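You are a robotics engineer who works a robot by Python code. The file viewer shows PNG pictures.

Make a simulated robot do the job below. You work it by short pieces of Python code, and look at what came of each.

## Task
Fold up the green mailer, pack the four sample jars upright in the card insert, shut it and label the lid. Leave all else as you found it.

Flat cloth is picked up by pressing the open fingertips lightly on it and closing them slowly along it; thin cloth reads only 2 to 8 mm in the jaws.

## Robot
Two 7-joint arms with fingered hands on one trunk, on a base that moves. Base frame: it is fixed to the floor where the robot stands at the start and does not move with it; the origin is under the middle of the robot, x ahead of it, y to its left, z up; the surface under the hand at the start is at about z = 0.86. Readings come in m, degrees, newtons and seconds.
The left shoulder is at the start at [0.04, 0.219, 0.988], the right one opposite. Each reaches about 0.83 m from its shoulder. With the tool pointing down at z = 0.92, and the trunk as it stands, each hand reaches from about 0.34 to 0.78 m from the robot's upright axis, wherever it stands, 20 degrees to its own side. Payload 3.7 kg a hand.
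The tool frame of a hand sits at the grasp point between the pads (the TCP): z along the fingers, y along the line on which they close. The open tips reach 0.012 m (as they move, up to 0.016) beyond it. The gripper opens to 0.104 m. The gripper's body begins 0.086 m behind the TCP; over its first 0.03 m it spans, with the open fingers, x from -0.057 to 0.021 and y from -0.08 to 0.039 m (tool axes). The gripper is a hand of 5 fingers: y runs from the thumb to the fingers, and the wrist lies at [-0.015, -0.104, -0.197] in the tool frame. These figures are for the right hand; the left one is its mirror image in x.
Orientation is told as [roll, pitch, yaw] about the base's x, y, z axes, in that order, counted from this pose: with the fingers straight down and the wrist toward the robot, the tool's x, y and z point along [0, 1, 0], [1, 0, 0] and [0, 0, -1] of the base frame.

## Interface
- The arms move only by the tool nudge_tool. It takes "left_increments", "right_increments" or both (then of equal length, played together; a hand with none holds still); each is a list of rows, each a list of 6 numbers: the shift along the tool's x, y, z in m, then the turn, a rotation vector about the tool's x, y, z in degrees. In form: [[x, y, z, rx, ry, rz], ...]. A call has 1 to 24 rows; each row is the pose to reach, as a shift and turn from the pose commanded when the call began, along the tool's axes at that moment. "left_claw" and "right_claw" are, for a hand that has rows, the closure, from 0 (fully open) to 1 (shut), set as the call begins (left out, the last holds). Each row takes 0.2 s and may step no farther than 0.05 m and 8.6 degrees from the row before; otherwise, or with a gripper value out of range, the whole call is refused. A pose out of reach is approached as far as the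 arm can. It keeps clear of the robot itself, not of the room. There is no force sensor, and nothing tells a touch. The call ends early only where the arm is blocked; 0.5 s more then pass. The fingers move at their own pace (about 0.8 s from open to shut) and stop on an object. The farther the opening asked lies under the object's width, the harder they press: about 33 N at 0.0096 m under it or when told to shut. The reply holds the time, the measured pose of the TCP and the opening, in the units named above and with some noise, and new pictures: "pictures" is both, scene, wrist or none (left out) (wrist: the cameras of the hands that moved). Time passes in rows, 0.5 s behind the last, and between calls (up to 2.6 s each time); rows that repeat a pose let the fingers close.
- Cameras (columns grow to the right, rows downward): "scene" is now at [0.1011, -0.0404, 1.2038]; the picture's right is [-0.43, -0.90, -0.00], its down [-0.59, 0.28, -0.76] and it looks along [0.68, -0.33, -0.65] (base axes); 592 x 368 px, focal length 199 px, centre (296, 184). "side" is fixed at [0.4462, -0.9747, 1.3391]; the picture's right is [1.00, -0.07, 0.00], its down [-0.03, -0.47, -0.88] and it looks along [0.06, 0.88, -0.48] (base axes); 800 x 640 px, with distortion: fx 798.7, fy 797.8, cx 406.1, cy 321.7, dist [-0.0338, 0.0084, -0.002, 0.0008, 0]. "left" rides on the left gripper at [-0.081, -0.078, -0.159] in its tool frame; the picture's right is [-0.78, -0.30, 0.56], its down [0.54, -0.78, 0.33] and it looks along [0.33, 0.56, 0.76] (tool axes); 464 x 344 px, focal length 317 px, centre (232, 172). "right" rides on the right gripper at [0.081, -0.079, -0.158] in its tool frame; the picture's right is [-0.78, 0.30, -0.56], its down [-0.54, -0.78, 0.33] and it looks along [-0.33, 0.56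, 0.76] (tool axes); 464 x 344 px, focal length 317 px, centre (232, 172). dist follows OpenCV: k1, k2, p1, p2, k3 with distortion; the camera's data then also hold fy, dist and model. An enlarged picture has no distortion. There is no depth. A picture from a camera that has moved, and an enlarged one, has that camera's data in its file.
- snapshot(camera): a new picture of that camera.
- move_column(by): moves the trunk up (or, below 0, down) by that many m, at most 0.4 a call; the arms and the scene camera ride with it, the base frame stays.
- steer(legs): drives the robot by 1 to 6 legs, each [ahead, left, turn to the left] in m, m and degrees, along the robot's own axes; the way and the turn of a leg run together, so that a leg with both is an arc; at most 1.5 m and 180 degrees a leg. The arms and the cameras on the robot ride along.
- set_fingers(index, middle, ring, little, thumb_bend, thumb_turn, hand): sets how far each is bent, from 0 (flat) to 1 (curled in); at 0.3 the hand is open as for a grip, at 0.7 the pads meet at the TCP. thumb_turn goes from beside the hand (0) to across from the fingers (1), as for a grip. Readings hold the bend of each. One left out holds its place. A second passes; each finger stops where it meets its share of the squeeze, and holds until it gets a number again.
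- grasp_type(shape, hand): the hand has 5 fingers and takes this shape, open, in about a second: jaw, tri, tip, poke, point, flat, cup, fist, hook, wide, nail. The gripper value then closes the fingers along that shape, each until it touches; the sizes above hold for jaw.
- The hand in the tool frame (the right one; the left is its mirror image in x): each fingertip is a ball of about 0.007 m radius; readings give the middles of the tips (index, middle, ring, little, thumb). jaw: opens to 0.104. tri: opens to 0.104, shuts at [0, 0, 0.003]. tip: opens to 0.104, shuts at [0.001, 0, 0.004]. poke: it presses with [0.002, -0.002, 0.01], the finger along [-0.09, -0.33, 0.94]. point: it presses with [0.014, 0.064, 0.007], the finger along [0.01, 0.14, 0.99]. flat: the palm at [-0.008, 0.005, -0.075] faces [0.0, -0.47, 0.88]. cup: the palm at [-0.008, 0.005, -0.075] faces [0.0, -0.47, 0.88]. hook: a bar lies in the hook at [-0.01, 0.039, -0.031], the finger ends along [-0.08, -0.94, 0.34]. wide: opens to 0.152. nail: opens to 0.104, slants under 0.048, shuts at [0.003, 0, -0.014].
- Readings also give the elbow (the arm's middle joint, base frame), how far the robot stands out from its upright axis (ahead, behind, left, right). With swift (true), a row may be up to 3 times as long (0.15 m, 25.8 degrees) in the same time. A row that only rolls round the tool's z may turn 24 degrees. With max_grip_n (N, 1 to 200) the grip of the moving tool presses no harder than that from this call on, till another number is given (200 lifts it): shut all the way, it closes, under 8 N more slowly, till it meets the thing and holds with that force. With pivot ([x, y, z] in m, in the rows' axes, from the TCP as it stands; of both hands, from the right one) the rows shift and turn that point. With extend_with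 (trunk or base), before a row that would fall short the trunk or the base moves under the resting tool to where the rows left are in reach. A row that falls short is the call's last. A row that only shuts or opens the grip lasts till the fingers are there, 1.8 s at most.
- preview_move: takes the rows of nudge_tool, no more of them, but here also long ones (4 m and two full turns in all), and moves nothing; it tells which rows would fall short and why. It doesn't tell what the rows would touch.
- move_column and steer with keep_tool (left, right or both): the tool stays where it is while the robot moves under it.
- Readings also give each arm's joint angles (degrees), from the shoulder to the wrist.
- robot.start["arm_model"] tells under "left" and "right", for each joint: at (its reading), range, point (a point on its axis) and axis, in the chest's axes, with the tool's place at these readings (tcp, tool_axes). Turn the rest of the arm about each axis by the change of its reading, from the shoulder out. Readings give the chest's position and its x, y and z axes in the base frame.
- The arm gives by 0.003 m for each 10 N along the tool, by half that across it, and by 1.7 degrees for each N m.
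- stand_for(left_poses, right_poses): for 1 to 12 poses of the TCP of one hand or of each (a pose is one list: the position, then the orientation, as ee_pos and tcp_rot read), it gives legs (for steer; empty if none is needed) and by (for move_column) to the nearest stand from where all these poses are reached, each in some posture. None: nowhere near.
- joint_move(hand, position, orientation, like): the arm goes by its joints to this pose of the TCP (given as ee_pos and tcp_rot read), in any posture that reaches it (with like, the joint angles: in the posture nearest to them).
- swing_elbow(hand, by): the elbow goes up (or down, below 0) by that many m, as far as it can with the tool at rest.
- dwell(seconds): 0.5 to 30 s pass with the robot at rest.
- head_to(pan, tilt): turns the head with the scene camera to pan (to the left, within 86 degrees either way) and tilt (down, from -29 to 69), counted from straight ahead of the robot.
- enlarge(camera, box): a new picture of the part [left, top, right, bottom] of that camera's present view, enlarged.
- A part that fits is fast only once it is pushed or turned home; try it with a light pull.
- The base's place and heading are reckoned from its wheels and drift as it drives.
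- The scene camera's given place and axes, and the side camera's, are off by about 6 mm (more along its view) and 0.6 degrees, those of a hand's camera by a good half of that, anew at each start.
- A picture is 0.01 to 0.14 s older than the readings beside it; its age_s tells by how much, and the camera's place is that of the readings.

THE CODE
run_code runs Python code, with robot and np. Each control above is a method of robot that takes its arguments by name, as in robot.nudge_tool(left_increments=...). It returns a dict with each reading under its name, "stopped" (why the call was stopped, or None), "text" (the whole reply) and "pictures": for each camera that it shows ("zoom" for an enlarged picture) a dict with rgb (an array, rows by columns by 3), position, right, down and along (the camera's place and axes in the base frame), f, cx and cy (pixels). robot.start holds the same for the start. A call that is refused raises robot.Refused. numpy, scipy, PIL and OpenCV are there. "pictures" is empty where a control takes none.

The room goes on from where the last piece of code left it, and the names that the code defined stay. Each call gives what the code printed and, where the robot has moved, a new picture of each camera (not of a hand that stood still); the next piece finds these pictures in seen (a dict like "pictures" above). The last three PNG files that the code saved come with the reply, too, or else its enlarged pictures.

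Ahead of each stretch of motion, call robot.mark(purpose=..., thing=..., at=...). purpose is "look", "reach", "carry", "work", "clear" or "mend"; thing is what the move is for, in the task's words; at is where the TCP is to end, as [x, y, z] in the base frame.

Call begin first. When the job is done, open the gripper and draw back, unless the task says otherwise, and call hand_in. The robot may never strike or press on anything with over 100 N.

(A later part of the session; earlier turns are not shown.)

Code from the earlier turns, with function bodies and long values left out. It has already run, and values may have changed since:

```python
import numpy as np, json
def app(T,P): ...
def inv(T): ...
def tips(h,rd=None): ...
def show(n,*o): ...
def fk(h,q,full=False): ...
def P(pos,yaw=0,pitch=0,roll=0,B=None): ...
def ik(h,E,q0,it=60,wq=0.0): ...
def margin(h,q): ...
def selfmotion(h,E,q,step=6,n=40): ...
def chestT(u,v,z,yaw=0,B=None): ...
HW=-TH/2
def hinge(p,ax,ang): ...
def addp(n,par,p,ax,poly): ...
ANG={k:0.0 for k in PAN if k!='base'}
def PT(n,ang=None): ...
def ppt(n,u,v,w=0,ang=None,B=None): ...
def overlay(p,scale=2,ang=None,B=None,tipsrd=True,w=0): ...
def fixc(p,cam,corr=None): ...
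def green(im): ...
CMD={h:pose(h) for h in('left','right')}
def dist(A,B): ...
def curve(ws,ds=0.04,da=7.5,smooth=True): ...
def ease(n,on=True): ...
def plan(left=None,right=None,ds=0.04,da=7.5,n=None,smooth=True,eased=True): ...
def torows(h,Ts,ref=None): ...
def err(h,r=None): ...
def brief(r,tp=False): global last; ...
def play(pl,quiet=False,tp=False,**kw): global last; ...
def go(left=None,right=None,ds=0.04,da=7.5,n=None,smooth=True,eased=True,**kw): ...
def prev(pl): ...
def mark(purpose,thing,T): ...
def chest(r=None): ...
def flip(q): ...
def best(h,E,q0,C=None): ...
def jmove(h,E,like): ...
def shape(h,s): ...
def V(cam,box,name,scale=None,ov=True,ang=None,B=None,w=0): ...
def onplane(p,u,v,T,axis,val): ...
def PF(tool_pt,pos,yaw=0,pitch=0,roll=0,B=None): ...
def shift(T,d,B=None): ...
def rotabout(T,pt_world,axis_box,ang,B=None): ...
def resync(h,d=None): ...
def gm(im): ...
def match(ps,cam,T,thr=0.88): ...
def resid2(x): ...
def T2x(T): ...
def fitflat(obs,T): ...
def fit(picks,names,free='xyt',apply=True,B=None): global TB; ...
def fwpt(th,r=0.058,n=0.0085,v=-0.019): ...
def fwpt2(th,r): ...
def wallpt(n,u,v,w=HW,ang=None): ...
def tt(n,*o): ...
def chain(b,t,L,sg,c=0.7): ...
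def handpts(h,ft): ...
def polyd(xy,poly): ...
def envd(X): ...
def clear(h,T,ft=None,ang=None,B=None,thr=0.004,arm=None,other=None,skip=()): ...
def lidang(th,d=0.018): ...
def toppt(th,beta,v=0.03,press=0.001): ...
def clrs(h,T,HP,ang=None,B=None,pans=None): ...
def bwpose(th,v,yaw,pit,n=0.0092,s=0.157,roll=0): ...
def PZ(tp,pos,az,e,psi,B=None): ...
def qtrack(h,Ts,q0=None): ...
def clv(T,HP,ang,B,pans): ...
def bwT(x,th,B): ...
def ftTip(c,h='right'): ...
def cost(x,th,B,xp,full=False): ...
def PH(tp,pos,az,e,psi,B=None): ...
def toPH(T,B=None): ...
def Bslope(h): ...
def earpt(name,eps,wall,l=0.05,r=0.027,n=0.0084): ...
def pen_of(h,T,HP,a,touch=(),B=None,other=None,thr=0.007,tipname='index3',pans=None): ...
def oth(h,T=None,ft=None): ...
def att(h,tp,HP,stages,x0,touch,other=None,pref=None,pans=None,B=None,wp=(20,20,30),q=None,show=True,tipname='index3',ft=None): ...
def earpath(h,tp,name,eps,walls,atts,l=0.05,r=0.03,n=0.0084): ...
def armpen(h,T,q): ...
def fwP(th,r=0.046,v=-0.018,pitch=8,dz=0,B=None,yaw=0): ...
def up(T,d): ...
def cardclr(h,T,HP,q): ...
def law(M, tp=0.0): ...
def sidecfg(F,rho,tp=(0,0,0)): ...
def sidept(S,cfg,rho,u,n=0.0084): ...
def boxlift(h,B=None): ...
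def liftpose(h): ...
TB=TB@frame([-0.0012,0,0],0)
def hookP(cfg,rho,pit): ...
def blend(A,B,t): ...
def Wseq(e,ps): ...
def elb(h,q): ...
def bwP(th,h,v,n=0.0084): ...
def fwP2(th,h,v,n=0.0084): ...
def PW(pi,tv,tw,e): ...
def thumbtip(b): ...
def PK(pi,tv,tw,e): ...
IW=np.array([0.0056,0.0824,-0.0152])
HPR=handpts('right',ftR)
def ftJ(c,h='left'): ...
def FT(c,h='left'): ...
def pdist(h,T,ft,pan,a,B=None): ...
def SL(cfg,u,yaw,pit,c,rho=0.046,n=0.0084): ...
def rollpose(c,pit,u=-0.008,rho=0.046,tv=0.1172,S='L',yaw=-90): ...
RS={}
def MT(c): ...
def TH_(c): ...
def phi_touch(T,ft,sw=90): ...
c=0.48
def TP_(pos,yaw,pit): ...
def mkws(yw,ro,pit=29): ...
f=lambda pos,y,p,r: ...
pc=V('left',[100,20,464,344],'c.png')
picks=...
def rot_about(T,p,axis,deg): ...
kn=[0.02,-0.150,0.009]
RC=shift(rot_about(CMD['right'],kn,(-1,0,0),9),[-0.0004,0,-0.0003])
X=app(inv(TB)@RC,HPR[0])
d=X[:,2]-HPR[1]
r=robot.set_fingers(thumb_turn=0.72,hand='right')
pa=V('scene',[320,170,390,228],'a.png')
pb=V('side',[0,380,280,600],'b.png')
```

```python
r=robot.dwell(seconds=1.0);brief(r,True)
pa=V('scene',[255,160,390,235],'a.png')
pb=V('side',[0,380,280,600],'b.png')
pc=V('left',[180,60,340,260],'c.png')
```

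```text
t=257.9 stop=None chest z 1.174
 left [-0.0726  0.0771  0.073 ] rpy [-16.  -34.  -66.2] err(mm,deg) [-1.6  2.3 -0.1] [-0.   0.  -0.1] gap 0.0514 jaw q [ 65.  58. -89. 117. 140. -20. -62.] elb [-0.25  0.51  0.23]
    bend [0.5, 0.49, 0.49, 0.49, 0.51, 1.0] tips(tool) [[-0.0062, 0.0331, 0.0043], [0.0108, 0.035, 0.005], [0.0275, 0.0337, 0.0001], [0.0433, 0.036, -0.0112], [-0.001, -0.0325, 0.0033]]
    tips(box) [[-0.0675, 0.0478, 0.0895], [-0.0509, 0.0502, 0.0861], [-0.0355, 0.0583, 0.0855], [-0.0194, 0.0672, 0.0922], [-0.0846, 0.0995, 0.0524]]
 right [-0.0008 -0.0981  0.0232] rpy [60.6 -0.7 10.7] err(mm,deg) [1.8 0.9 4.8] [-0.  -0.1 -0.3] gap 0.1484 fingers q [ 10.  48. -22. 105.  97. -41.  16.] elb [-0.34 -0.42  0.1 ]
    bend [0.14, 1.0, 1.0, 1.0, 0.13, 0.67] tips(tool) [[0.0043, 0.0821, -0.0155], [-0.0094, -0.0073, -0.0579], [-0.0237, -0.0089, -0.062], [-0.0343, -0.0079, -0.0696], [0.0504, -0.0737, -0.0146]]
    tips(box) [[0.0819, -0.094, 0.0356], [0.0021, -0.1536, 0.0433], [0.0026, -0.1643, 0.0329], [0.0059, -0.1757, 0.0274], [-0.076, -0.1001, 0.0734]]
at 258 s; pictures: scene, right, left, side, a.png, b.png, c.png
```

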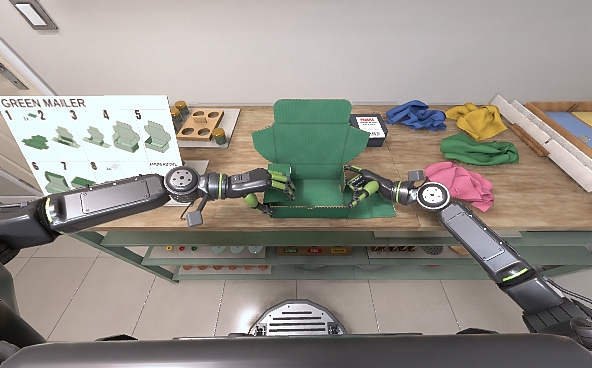

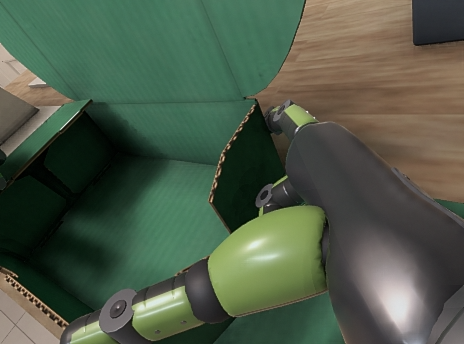

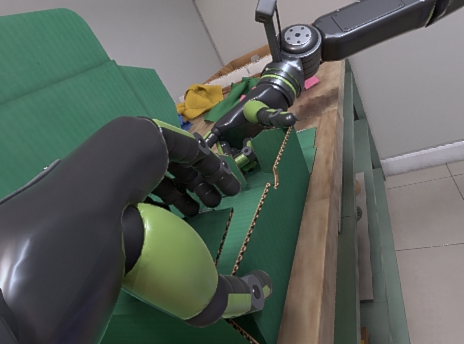

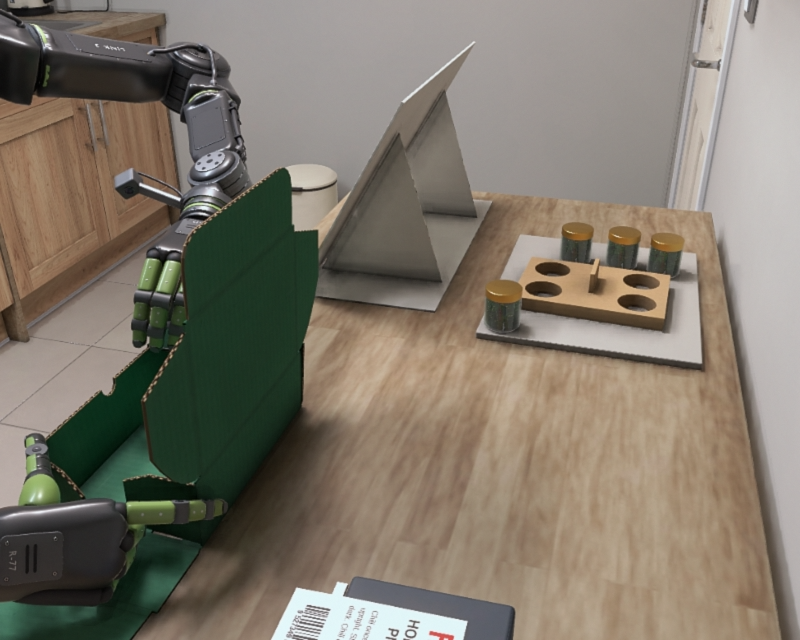

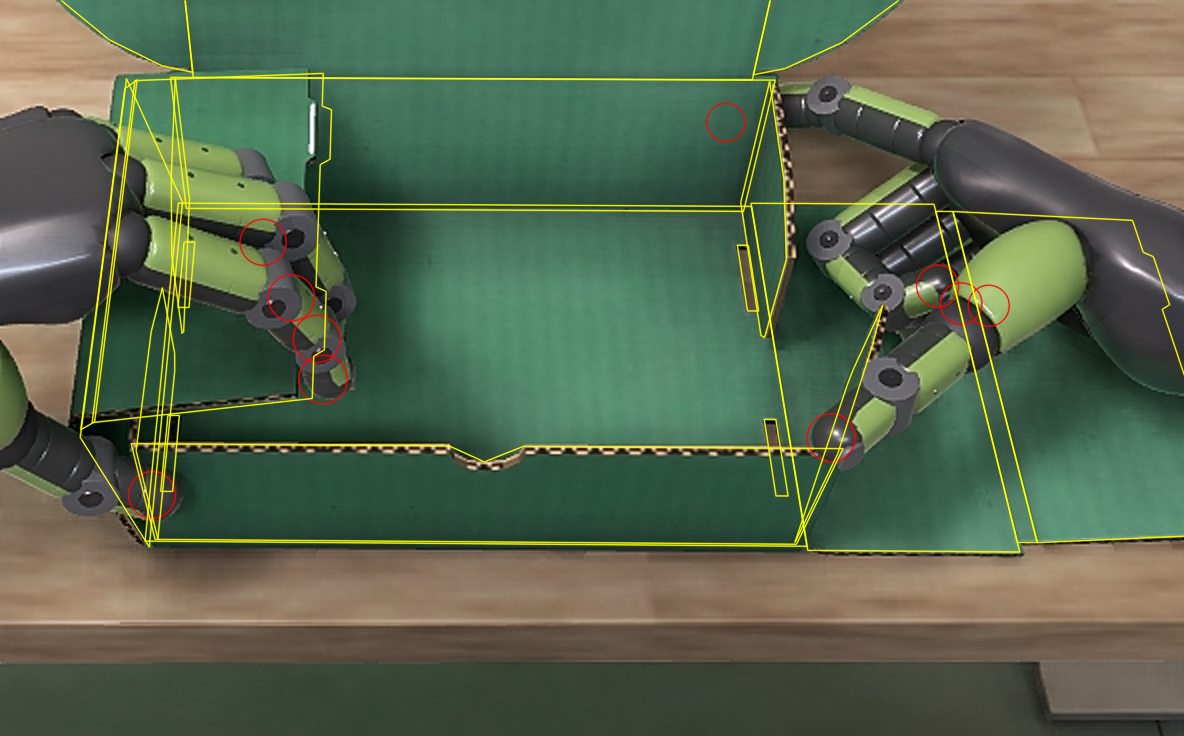

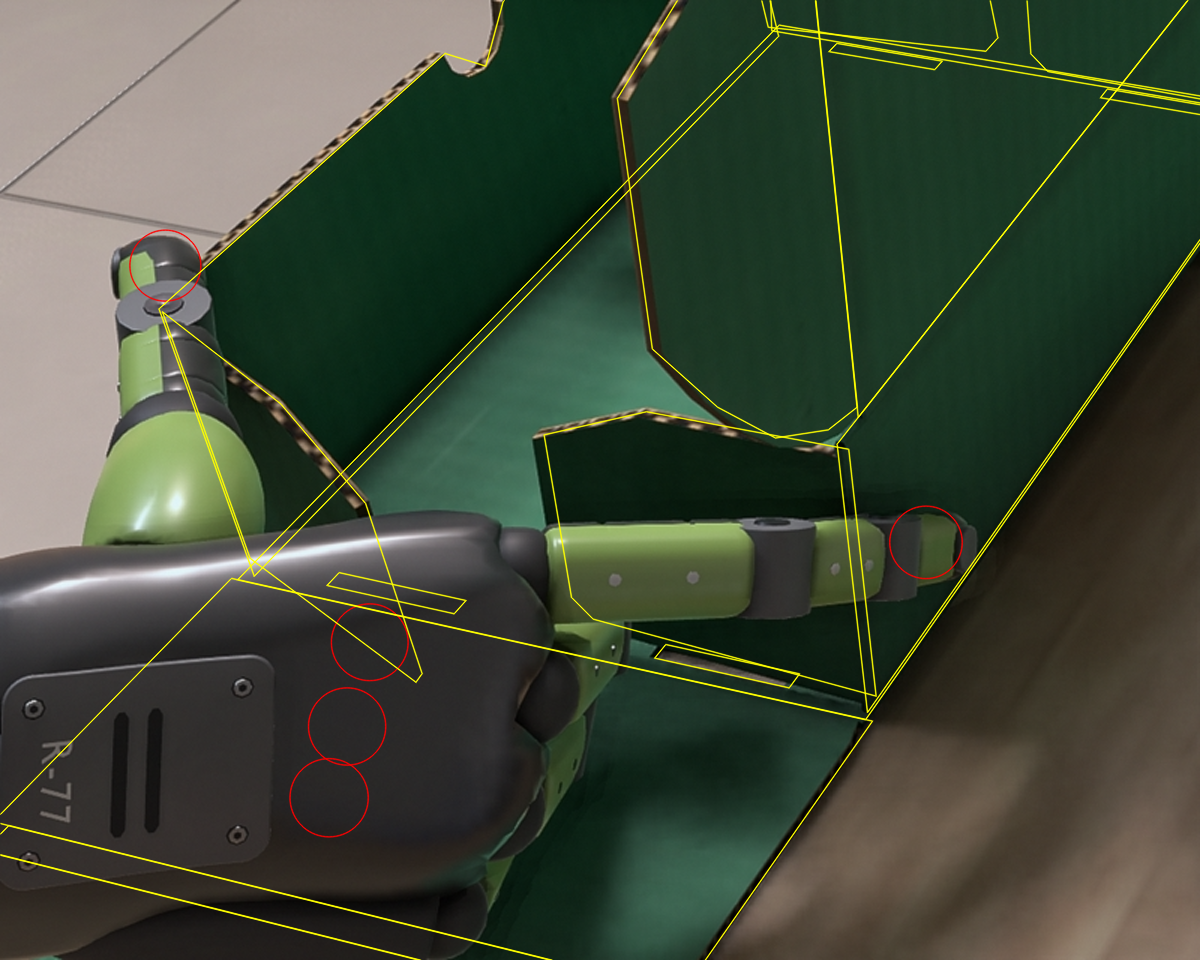

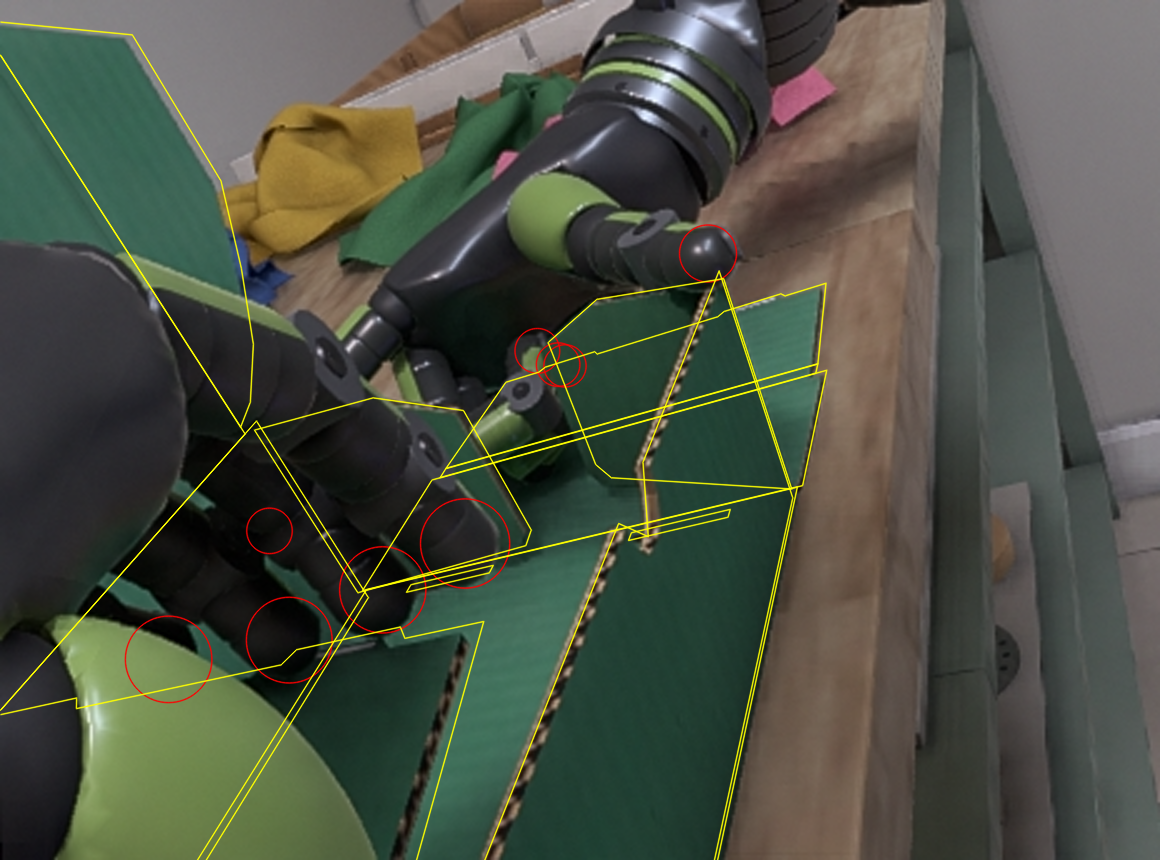

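```python
g=lambda pos,y,p,r:PF(MT(c),pos,y,p,r)
ws=[g([-0.053,0.060,0.100],-66,34,-15),g([-0.054,0.085,0.122],-67,33,-13),g([-0.050,0.135,0.139],-69,33,-8),g([-0.038,0.200,0.136],-72,33,-2),g([-0.026,0.217,0.108],-73,34,0)]
pl=plan(left=ws,ds=0.03)
ar={'swL':43,'stL':20,'iwL':20}
for T,(q,e) in zip(pl['left'],qtrack('left',pl['left'])):
    print(np.round(app(inv(TB)@T,[MT(c),TH_(c)]),3).tolist(),np.round(q),round(e,3),cardclr('left',T,handpts('left',ftJ(c)),q),clear('left',T,ftJ(c),ar,thr=0.006,arm=q))
prev(pl);
```

```text
[[-0.052, 0.057, 0.096], [-0.086, 0.107, 0.061]] [ 67.  60. -89. 118. 139. -20. -60.] 0.0 96 fw:thumb3+0; feL:thumb3+2
[[-0.054, 0.076, 0.116], [-0.087, 0.127, 0.081]] [ 71.  64. -90. 120. 139. -22. -58.] 0.0 104 
[[-0.054, 0.099, 0.129], [-0.086, 0.15, 0.095]] [ 72.  68. -88. 121. 140. -25. -59.] 0.0 110 
[[-0.051, 0.126, 0.138], [-0.083, 0.177, 0.103]] [ 71.  72. -85. 121. 142. -29. -63.] 0.0 115 
[[-0.048, 0.153, 0.139], [-0.078, 0.205, 0.104]] [ 69.  75. -83. 119. 146. -33. -69.] 0.0 114 
[[-0.043, 0.182, 0.138], [-0.072, 0.235, 0.102]] [ 68.  78. -81. 117. 149. -37. -75.] 0.0 101 
[[-0.036, 0.203, 0.135], [-0.065, 0.256, 0.098]] [ 66.  80. -80. 114. 152. -40. -81.] 0.0 87 
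[[-0.03, 0.214, 0.118], [-0.057, 0.266, 0.081]] [ 64.  79. -80. 111. 155. -41. -87.] 0.0 70 
[[-0.026, 0.217, 0.108], [-0.054, 0.269, 0.071]] [ 62.  78. -80. 109. 156. -41. -90.] 0.0 62 
9 rows; every row is in reach
left fingertips at the last pose, as now bent (base frame): [[0.314, -0.132, 0.971], [0.331, -0.134, 0.971], [0.348, -0.133, 0.975], [0.364, -0.128, 0.986], [0.322, -0.077, 0.935]]
at 258 s; pictures: scene, side
```

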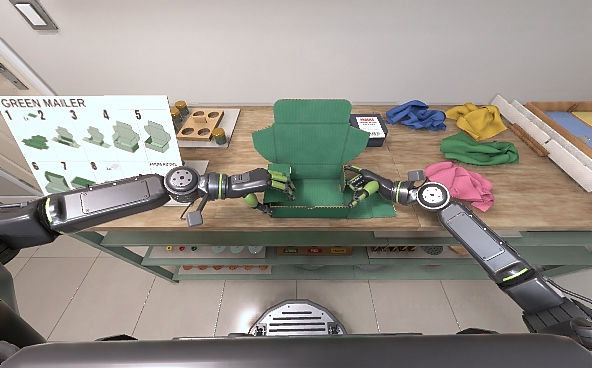

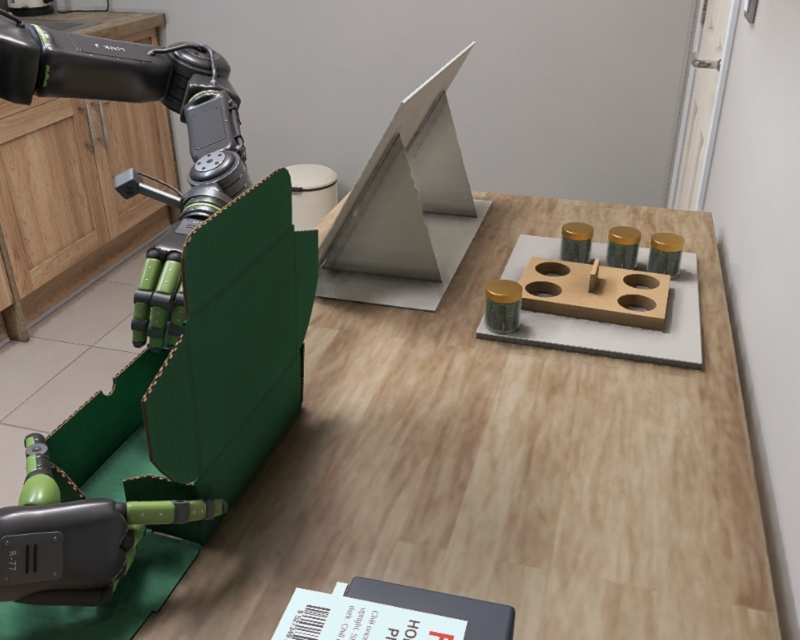

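```python
ws[-2]=g([-0.039,0.193,0.136],-72,33,-2);ws[-1]=g([-0.027,0.207,0.108],-73,34,0)
mark('mend','left side wall of the mailer',ws[-1])
go(left=ws,ds=0.03,tp=True)
ANG.update(swL=43,stL=20,iwL=20)
pa=V('scene',[215,140,390,240],'a.png')
pb=V('side',[0,380,280,600],'b.png')
pc=V('left',[100,20,464,344],'c.png')
```

```text
t=260.1 stop=None chest z 1.171
 left [-0.0476  0.2331  0.0926] rpy [ -0.  -34.2 -73. ] err(mm,deg) [-1.2  0.2  0.3] [-0.2 -0.1  0. ] gap 0.0530 jaw q [ 64.  78. -82. 111. 156. -39. -90.] elb [-0.34  0.56  0.28]
    bend [0.5, 0.49, 0.49, 0.49, 0.5, 1.0] tips(tool) [[-0.0065, 0.034, 0.0043], [0.0108, 0.035, 0.005], [0.0277, 0.0354, 0.0], [0.0433, 0.036, -0.0112], [0.0, -0.0344, 0.0033]]
    tips(box) [[-0.0449, 0.202, 0.1081], [-0.028, 0.2059, 0.1081], [-0.0125, 0.2132, 0.1125], [0.0007, 0.2233, 0.1221], [-0.0554, 0.2585, 0.0705]]
 right [-0.0017 -0.0982  0.0216] rpy [60.7 -0.7 10.7] err(mm,deg) [0.9 0.8 3.2] [ 0.1 -0.  -0.3] gap 0.1494 fingers q [ 10.  48. -22. 105.  97. -41.  17.] elb [-0.34 -0.42  0.1 ]
    bend [0.14, 1.0, 1.0, 1.0, 0.12, 0.69] tips(tool) [[0.0043, 0.0821, -0.0155], [-0.0094, -0.0073, -0.0579], [-0.0237, -0.0089, -0.062], [-0.0343, -0.0079, -0.0696], [0.049, -0.0752, -0.0159]]
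    tips(box) [[0.081, -0.0942, 0.0339], [0.0012, -0.1538, 0.0416], [0.0017, -0.1644, 0.0312], [0.005, -0.1758, 0.0256], [-0.078, -0.1024, 0.0712]]
at 260 s; pictures: scene, left, side, a.png, b.png, c.png
```

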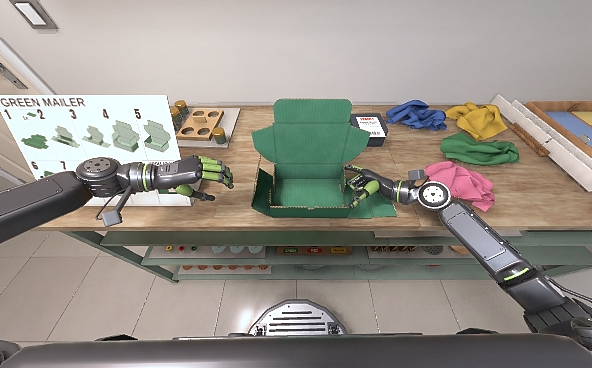

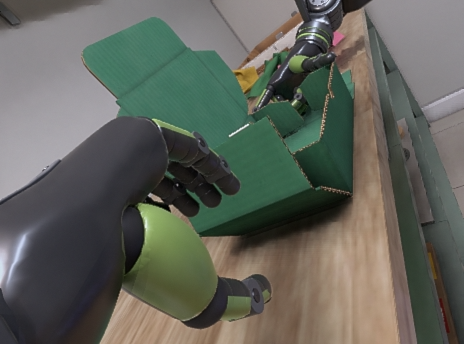

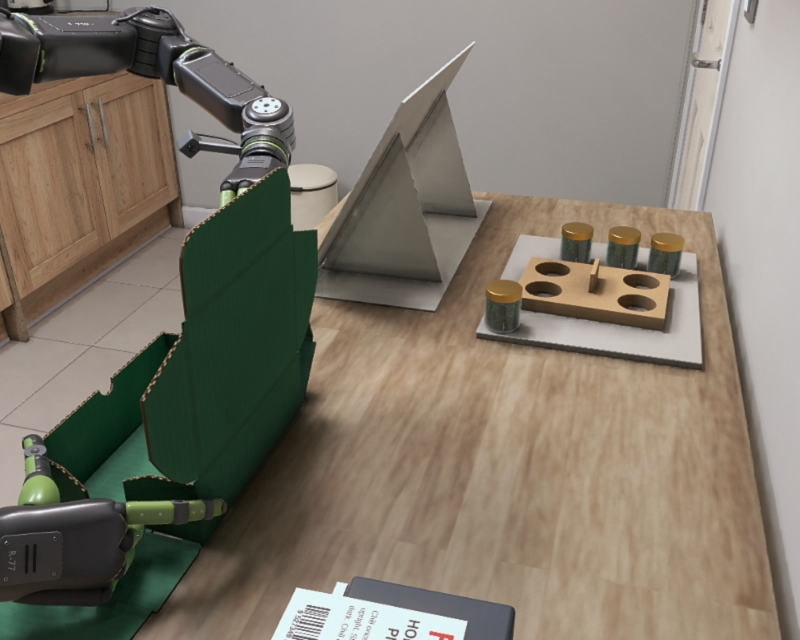

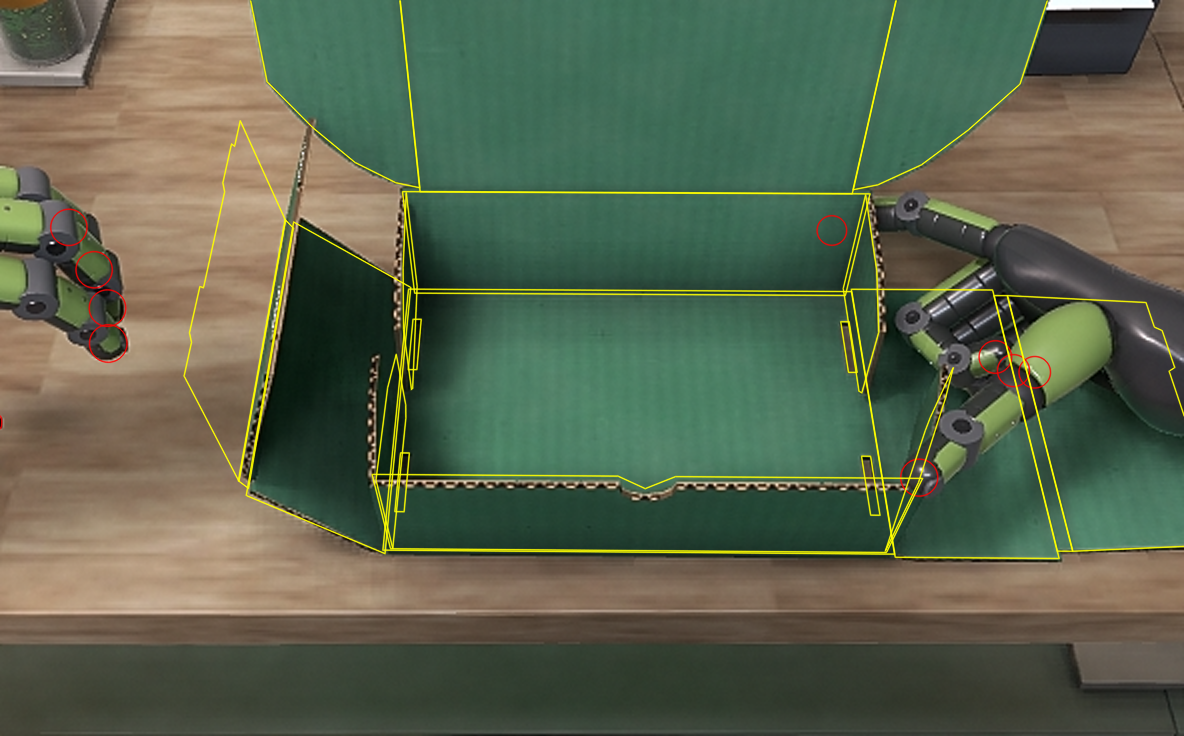

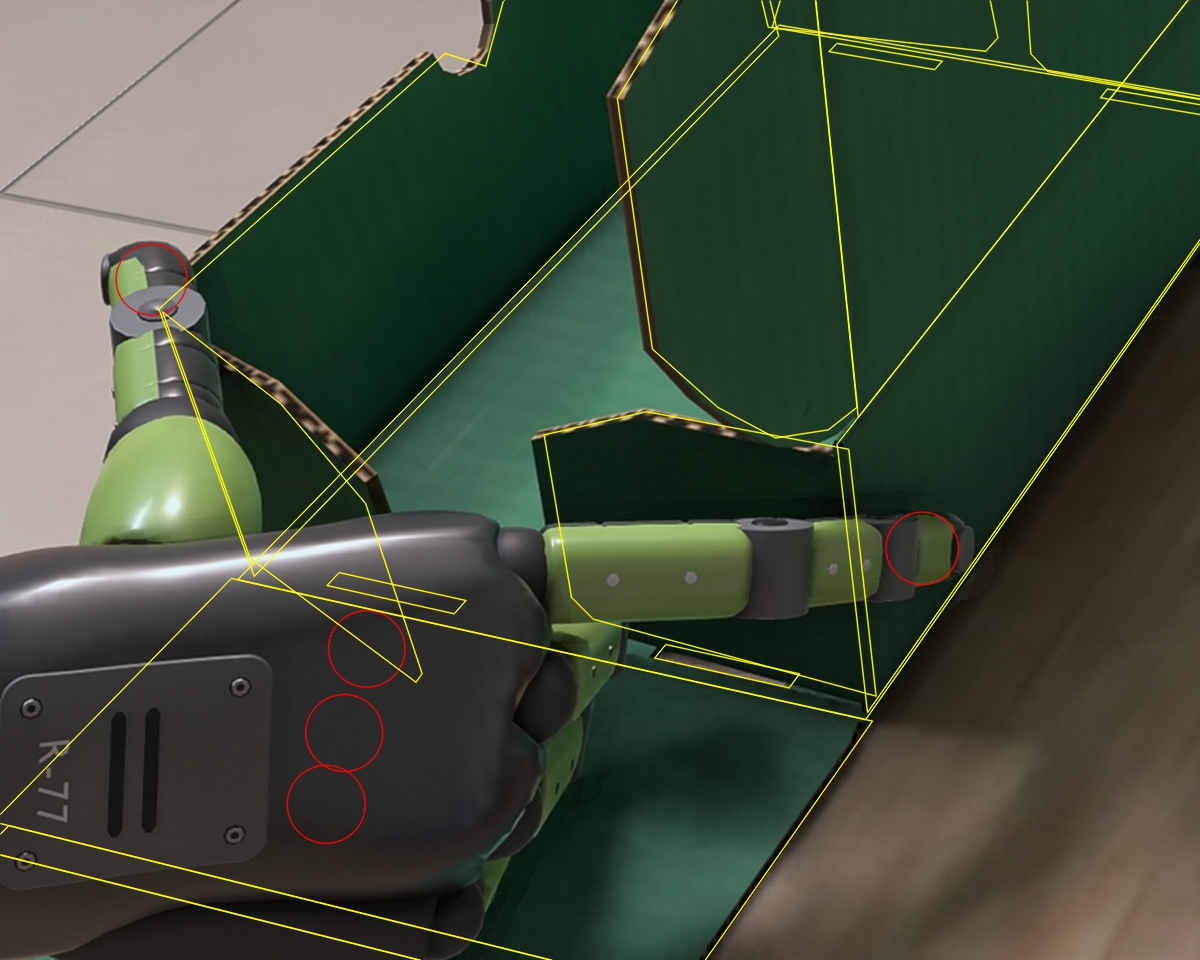

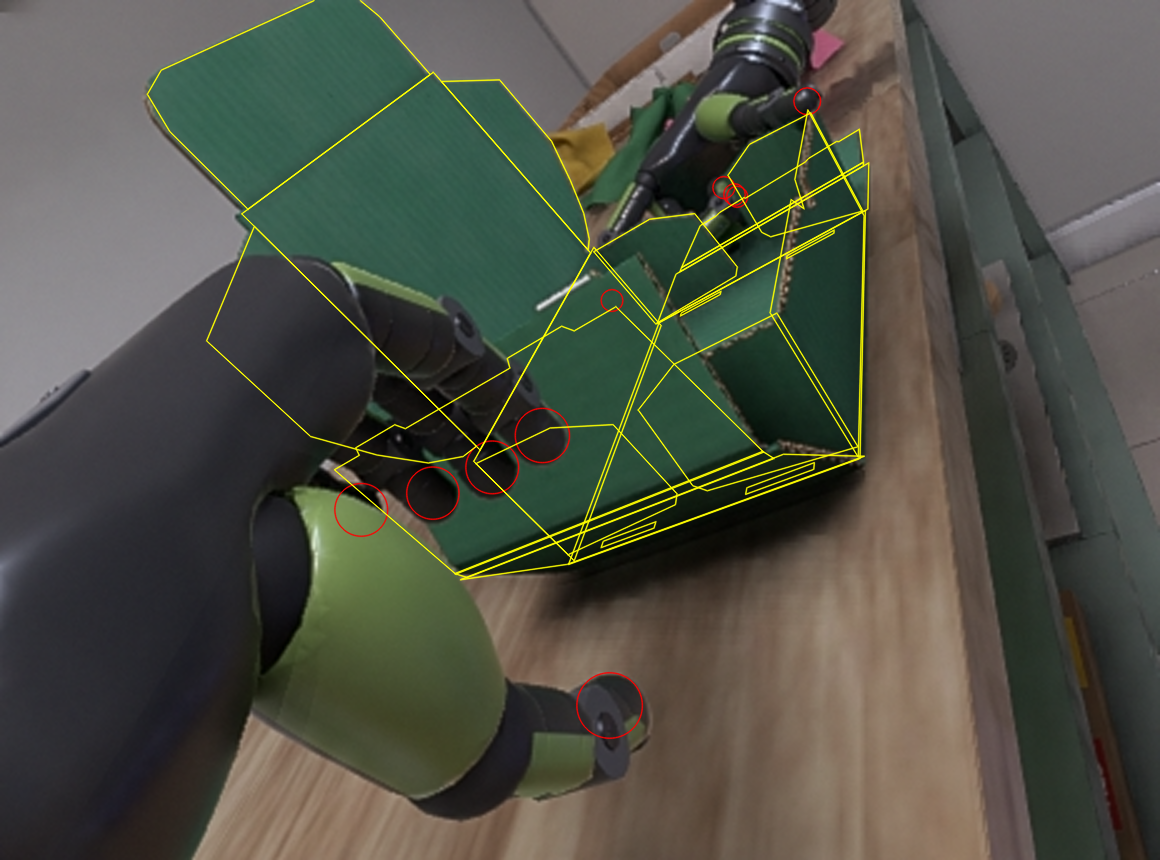

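```python
ANG.update(swL=44,stL=30,iwL=30,fw=83.8,feL=81)
g=lambda pos,y,p:PF(FT(c),pos,y,p)
ws=[g([-0.030,0.175,0.095],-75,34),g([-0.020,0.130,0.092],-80,34),g([-0.012,0.090,0.091],-86,33),g([-0.008,0.0585,0.089],-90,31)]
pl=plan(left=ws,ds=0.024)
for T,(q,e) in zip(pl['left'],qtrack('left',pl['left'])):
    print(np.round(app(inv(TB)@T,[FT(c),TH_(c)]),4).tolist(),np.round(q),round(e,3),cardclr('left',T,handpts('left',ftJ(c)),q))
mark('work','left side wall of the mailer',ws[-1])
play(pl,tp=True)
ANG.update(swL=90,stL=42,iwL=40,feL=91)
pa=V('scene',[240,150,390,240],'a.png')
pb=V('side',[0,380,280,600],'b.png')
pc=V('left',[200,60,464,300],'c.png')
```

```text
[[-0.0352, 0.1951, 0.1028], [-0.0515, 0.2506, 0.065]] [ 64.  76. -82. 110. 155. -39. -89.] 0.0 66
[[-0.0299, 0.1744, 0.0949], [-0.0448, 0.2303, 0.0571]] [ 64.  72. -83. 109. 153. -37. -88.] 0.0 63
[[-0.0249, 0.1521, 0.0929], [-0.0373, 0.2086, 0.0551]] [ 65.  68. -84. 107. 152. -37. -87.] 0.0 55
[[-0.0199, 0.1293, 0.092], [-0.0298, 0.1863, 0.0542]] [ 67.  63. -85. 105. 150. -38. -85.] 0.0 42
[[-0.0151, 0.1067, 0.0914], [-0.0216, 0.1646, 0.0542]] [ 69.  59. -86. 102. 148. -39. -83.] 0.0 28
[[-0.0111, 0.084, 0.0907], [-0.0144, 0.1426, 0.0543]] [ 71.  54. -87.  99. 147. -41. -82.] 0.0 24
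[[-0.0088, 0.0666, 0.0896], [-0.0099, 0.126, 0.0543]] [ 72.  50. -88.  98. 146. -42. -80.] 0.0 30
[[-0.008, 0.0585, 0.089], [-0.008, 0.1182, 0.0543]] [ 73.  48. -88.  97. 145. -42. -80.] 0.0 34
t=262.1 stop=None chest z 1.169
 left [-0.0095  0.0901  0.0753] rpy [ -0.3 -30.9 -89.8] err(mm,deg) [-1.5  0.6  0.8] [0.1 0.3 0.1] gap 0.0540 jaw q [ 68.  49. -81.  98. 139. -44. -75.] elb [-0.21  0.48  0.22]
    bend [0.49, 0.49, 0.49, 0.49, 0.49, 1.0] tips(tool) [[-0.0065, 0.034, 0.0043], [0.0108, 0.035, 0.005], [0.0277, 0.0354, 0.0], [0.0433, 0.036, -0.0112], [0.0, -0.0344, 0.0033]]
    tips(box) [[-0.0159, 0.0587, 0.0891], [0.0014, 0.0575, 0.0889], [0.0183, 0.0598, 0.0933], [0.034, 0.065, 0.1032], [-0.0096, 0.1179, 0.0548]]
 right [-0.0015 -0.0983  0.0215] rpy [60.7 -0.7 10.7] err(mm,deg) [1.1 0.7 3.1] [ 0.1 -0.  -0.3] gap 0.1493 fingers q [ 10.  48. -22. 106.  96. -41.  18.] elb [-0.34 -0.42  0.1 ]
    bend [0.14, 1.0, 1.0, 1.0, 0.12, 0.69] tips(tool) [[0.0043, 0.0821, -0.0155], [-0.0094, -0.0073, -0.0579], [-0.0237, -0.0089, -0.062], [-0.0343, -0.0079, -0.0696], [0.049, -0.0752, -0.0159]]
    tips(box) [[0.0811, -0.0942, 0.0338], [0.0013, -0.1538, 0.0415], [0.0018, -0.1645, 0.0311], [0.0051, -0.1759, 0.0255], [-0.0779, -0.1025, 0.0711]]
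at 262 s; pictures: scene, left, side, a.png, b.png, c.png
```

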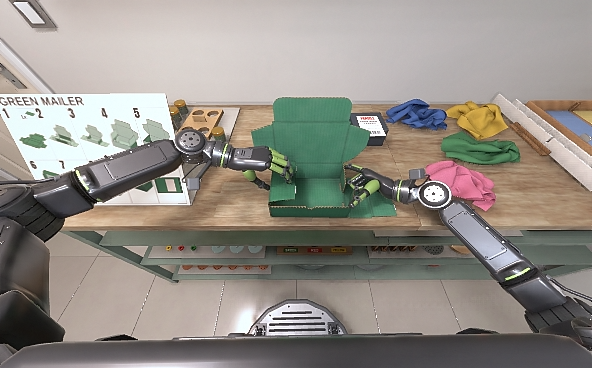

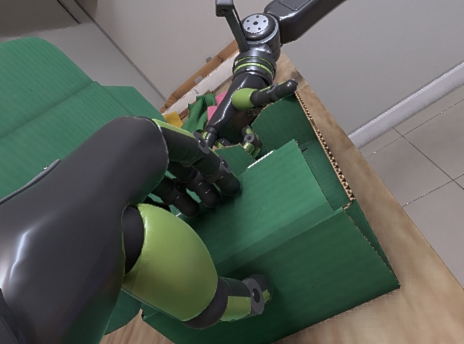

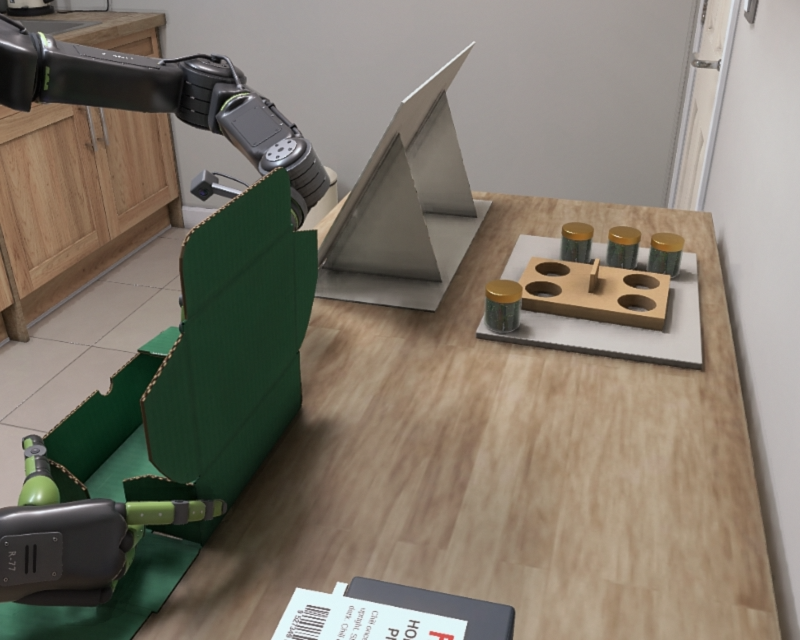

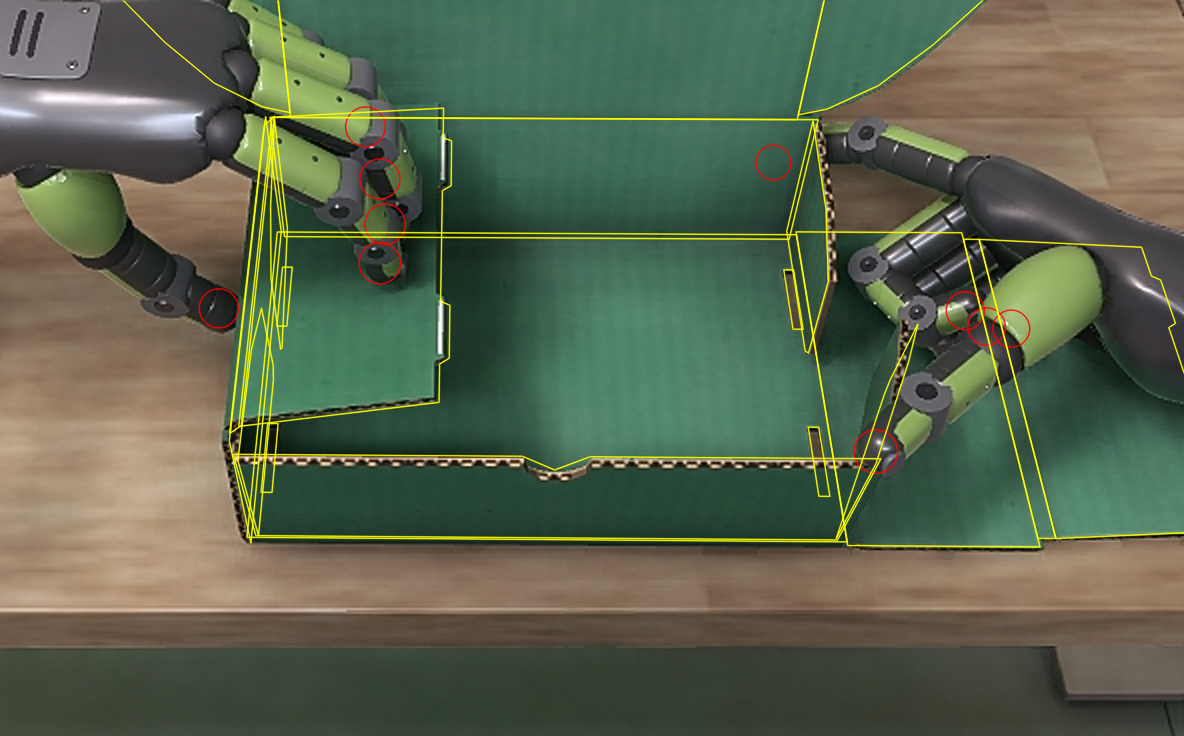

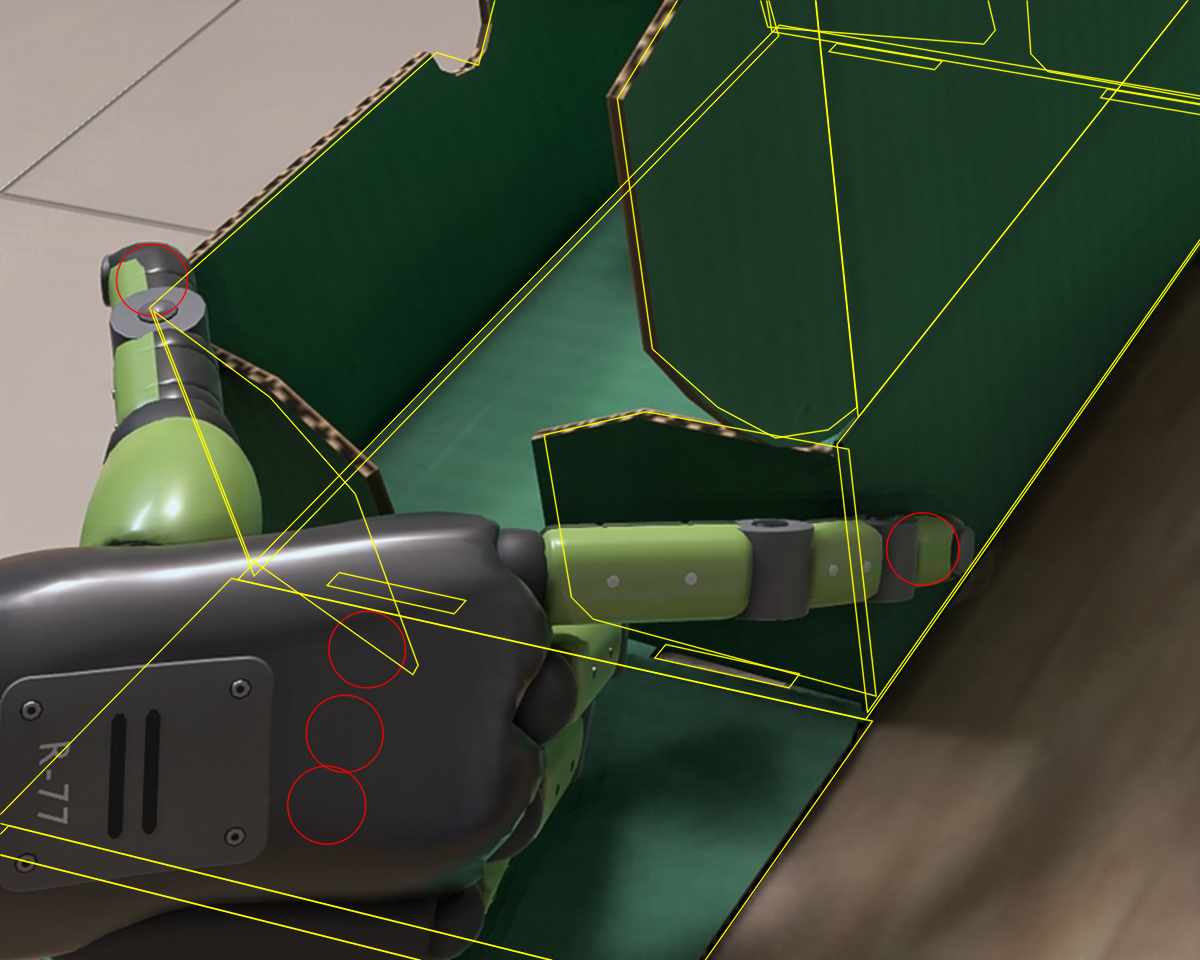

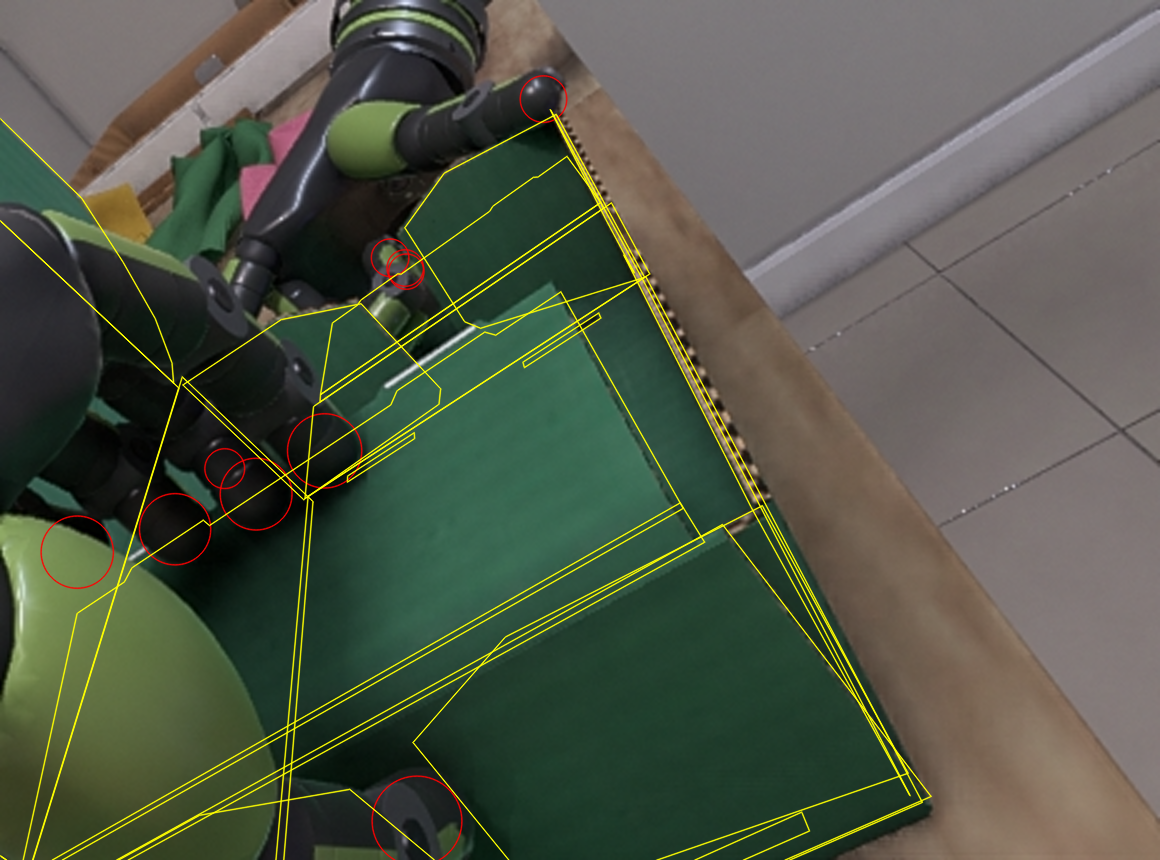

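```python
ANG['fw']=83.3
ws=[g([-0.007,0.0565,0.077],-90,29),g([-0.007,0.0555,0.061],-90,26)]
for T in ws: print(np.round(app(inv(TB)@T,TH_(c)),4))
mark('work','left inner wall of the mailer',RS[0.91])
go(left=ws,n=4,tp=True)
ANG.update(swL=90,stL=56,iwL=56)
pa=V('scene',[240,150,340,235],'a.png')
pc=V('left',[200,60,464,300],'c.png')
V('right',[0,60,200,300],'b.png');
```

```text
[-0.007   0.1174  0.0444]
[-0.007   0.118   0.0316]
t=263.3 stop=None chest z 1.174
 left [-0.0076  0.0875  0.0491] rpy [ -0.2 -26.  -90.1] err(mm,deg) [-0.6 -0.1 -0.1] [ 0.   0.2 -0.1] gap 0.0545 jaw q [ 69.  47. -85.  96. 134. -43. -72.] elb [-0.2   0.47  0.23]
    bend [0.49, 0.49, 0.49, 0.49, 0.49, 1.0] tips(tool) [[-0.0065, 0.034, 0.0043], [0.0108, 0.035, 0.005], [0.0277, 0.0354, 0.0], [0.0433, 0.036, -0.0112], [0.0, -0.0344, 0.0033]]
    tips(box) [[-0.0141, 0.0551, 0.0602], [0.0032, 0.0538, 0.0599], [0.0201, 0.0556, 0.0645], [0.0357, 0.0599, 0.0748], [-0.0076, 0.117, 0.031]]
 right [-0.0015 -0.0984  0.0214] rpy [60.7 -0.7 10.7] err(mm,deg) [1.1 0.7 3. ] [ 0.1 -0.  -0.3] gap 0.1490 fingers q [ 10.  48. -22. 106.  97. -41.  17.] elb [-0.33 -0.42  0.1 ]
    bend [0.14, 1.0, 1.0, 1.0, 0.12, 0.69] tips(tool) [[0.0043, 0.0821, -0.0155], [-0.0094, -0.0073, -0.0579], [-0.0237, -0.0089, -0.062], [-0.0343, -0.0079, -0.0696], [0.0474, -0.0749, -0.0151]]
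    tips(box) [[0.0811, -0.0943, 0.0337], [0.0013, -0.1539, 0.0414], [0.0019, -0.1646, 0.031], [0.0051, -0.176, 0.0254], [-0.0775, -0.1026, 0.0692]]
at 263 s; pictures: scene, left, side, a.png, c.png, b.png
```

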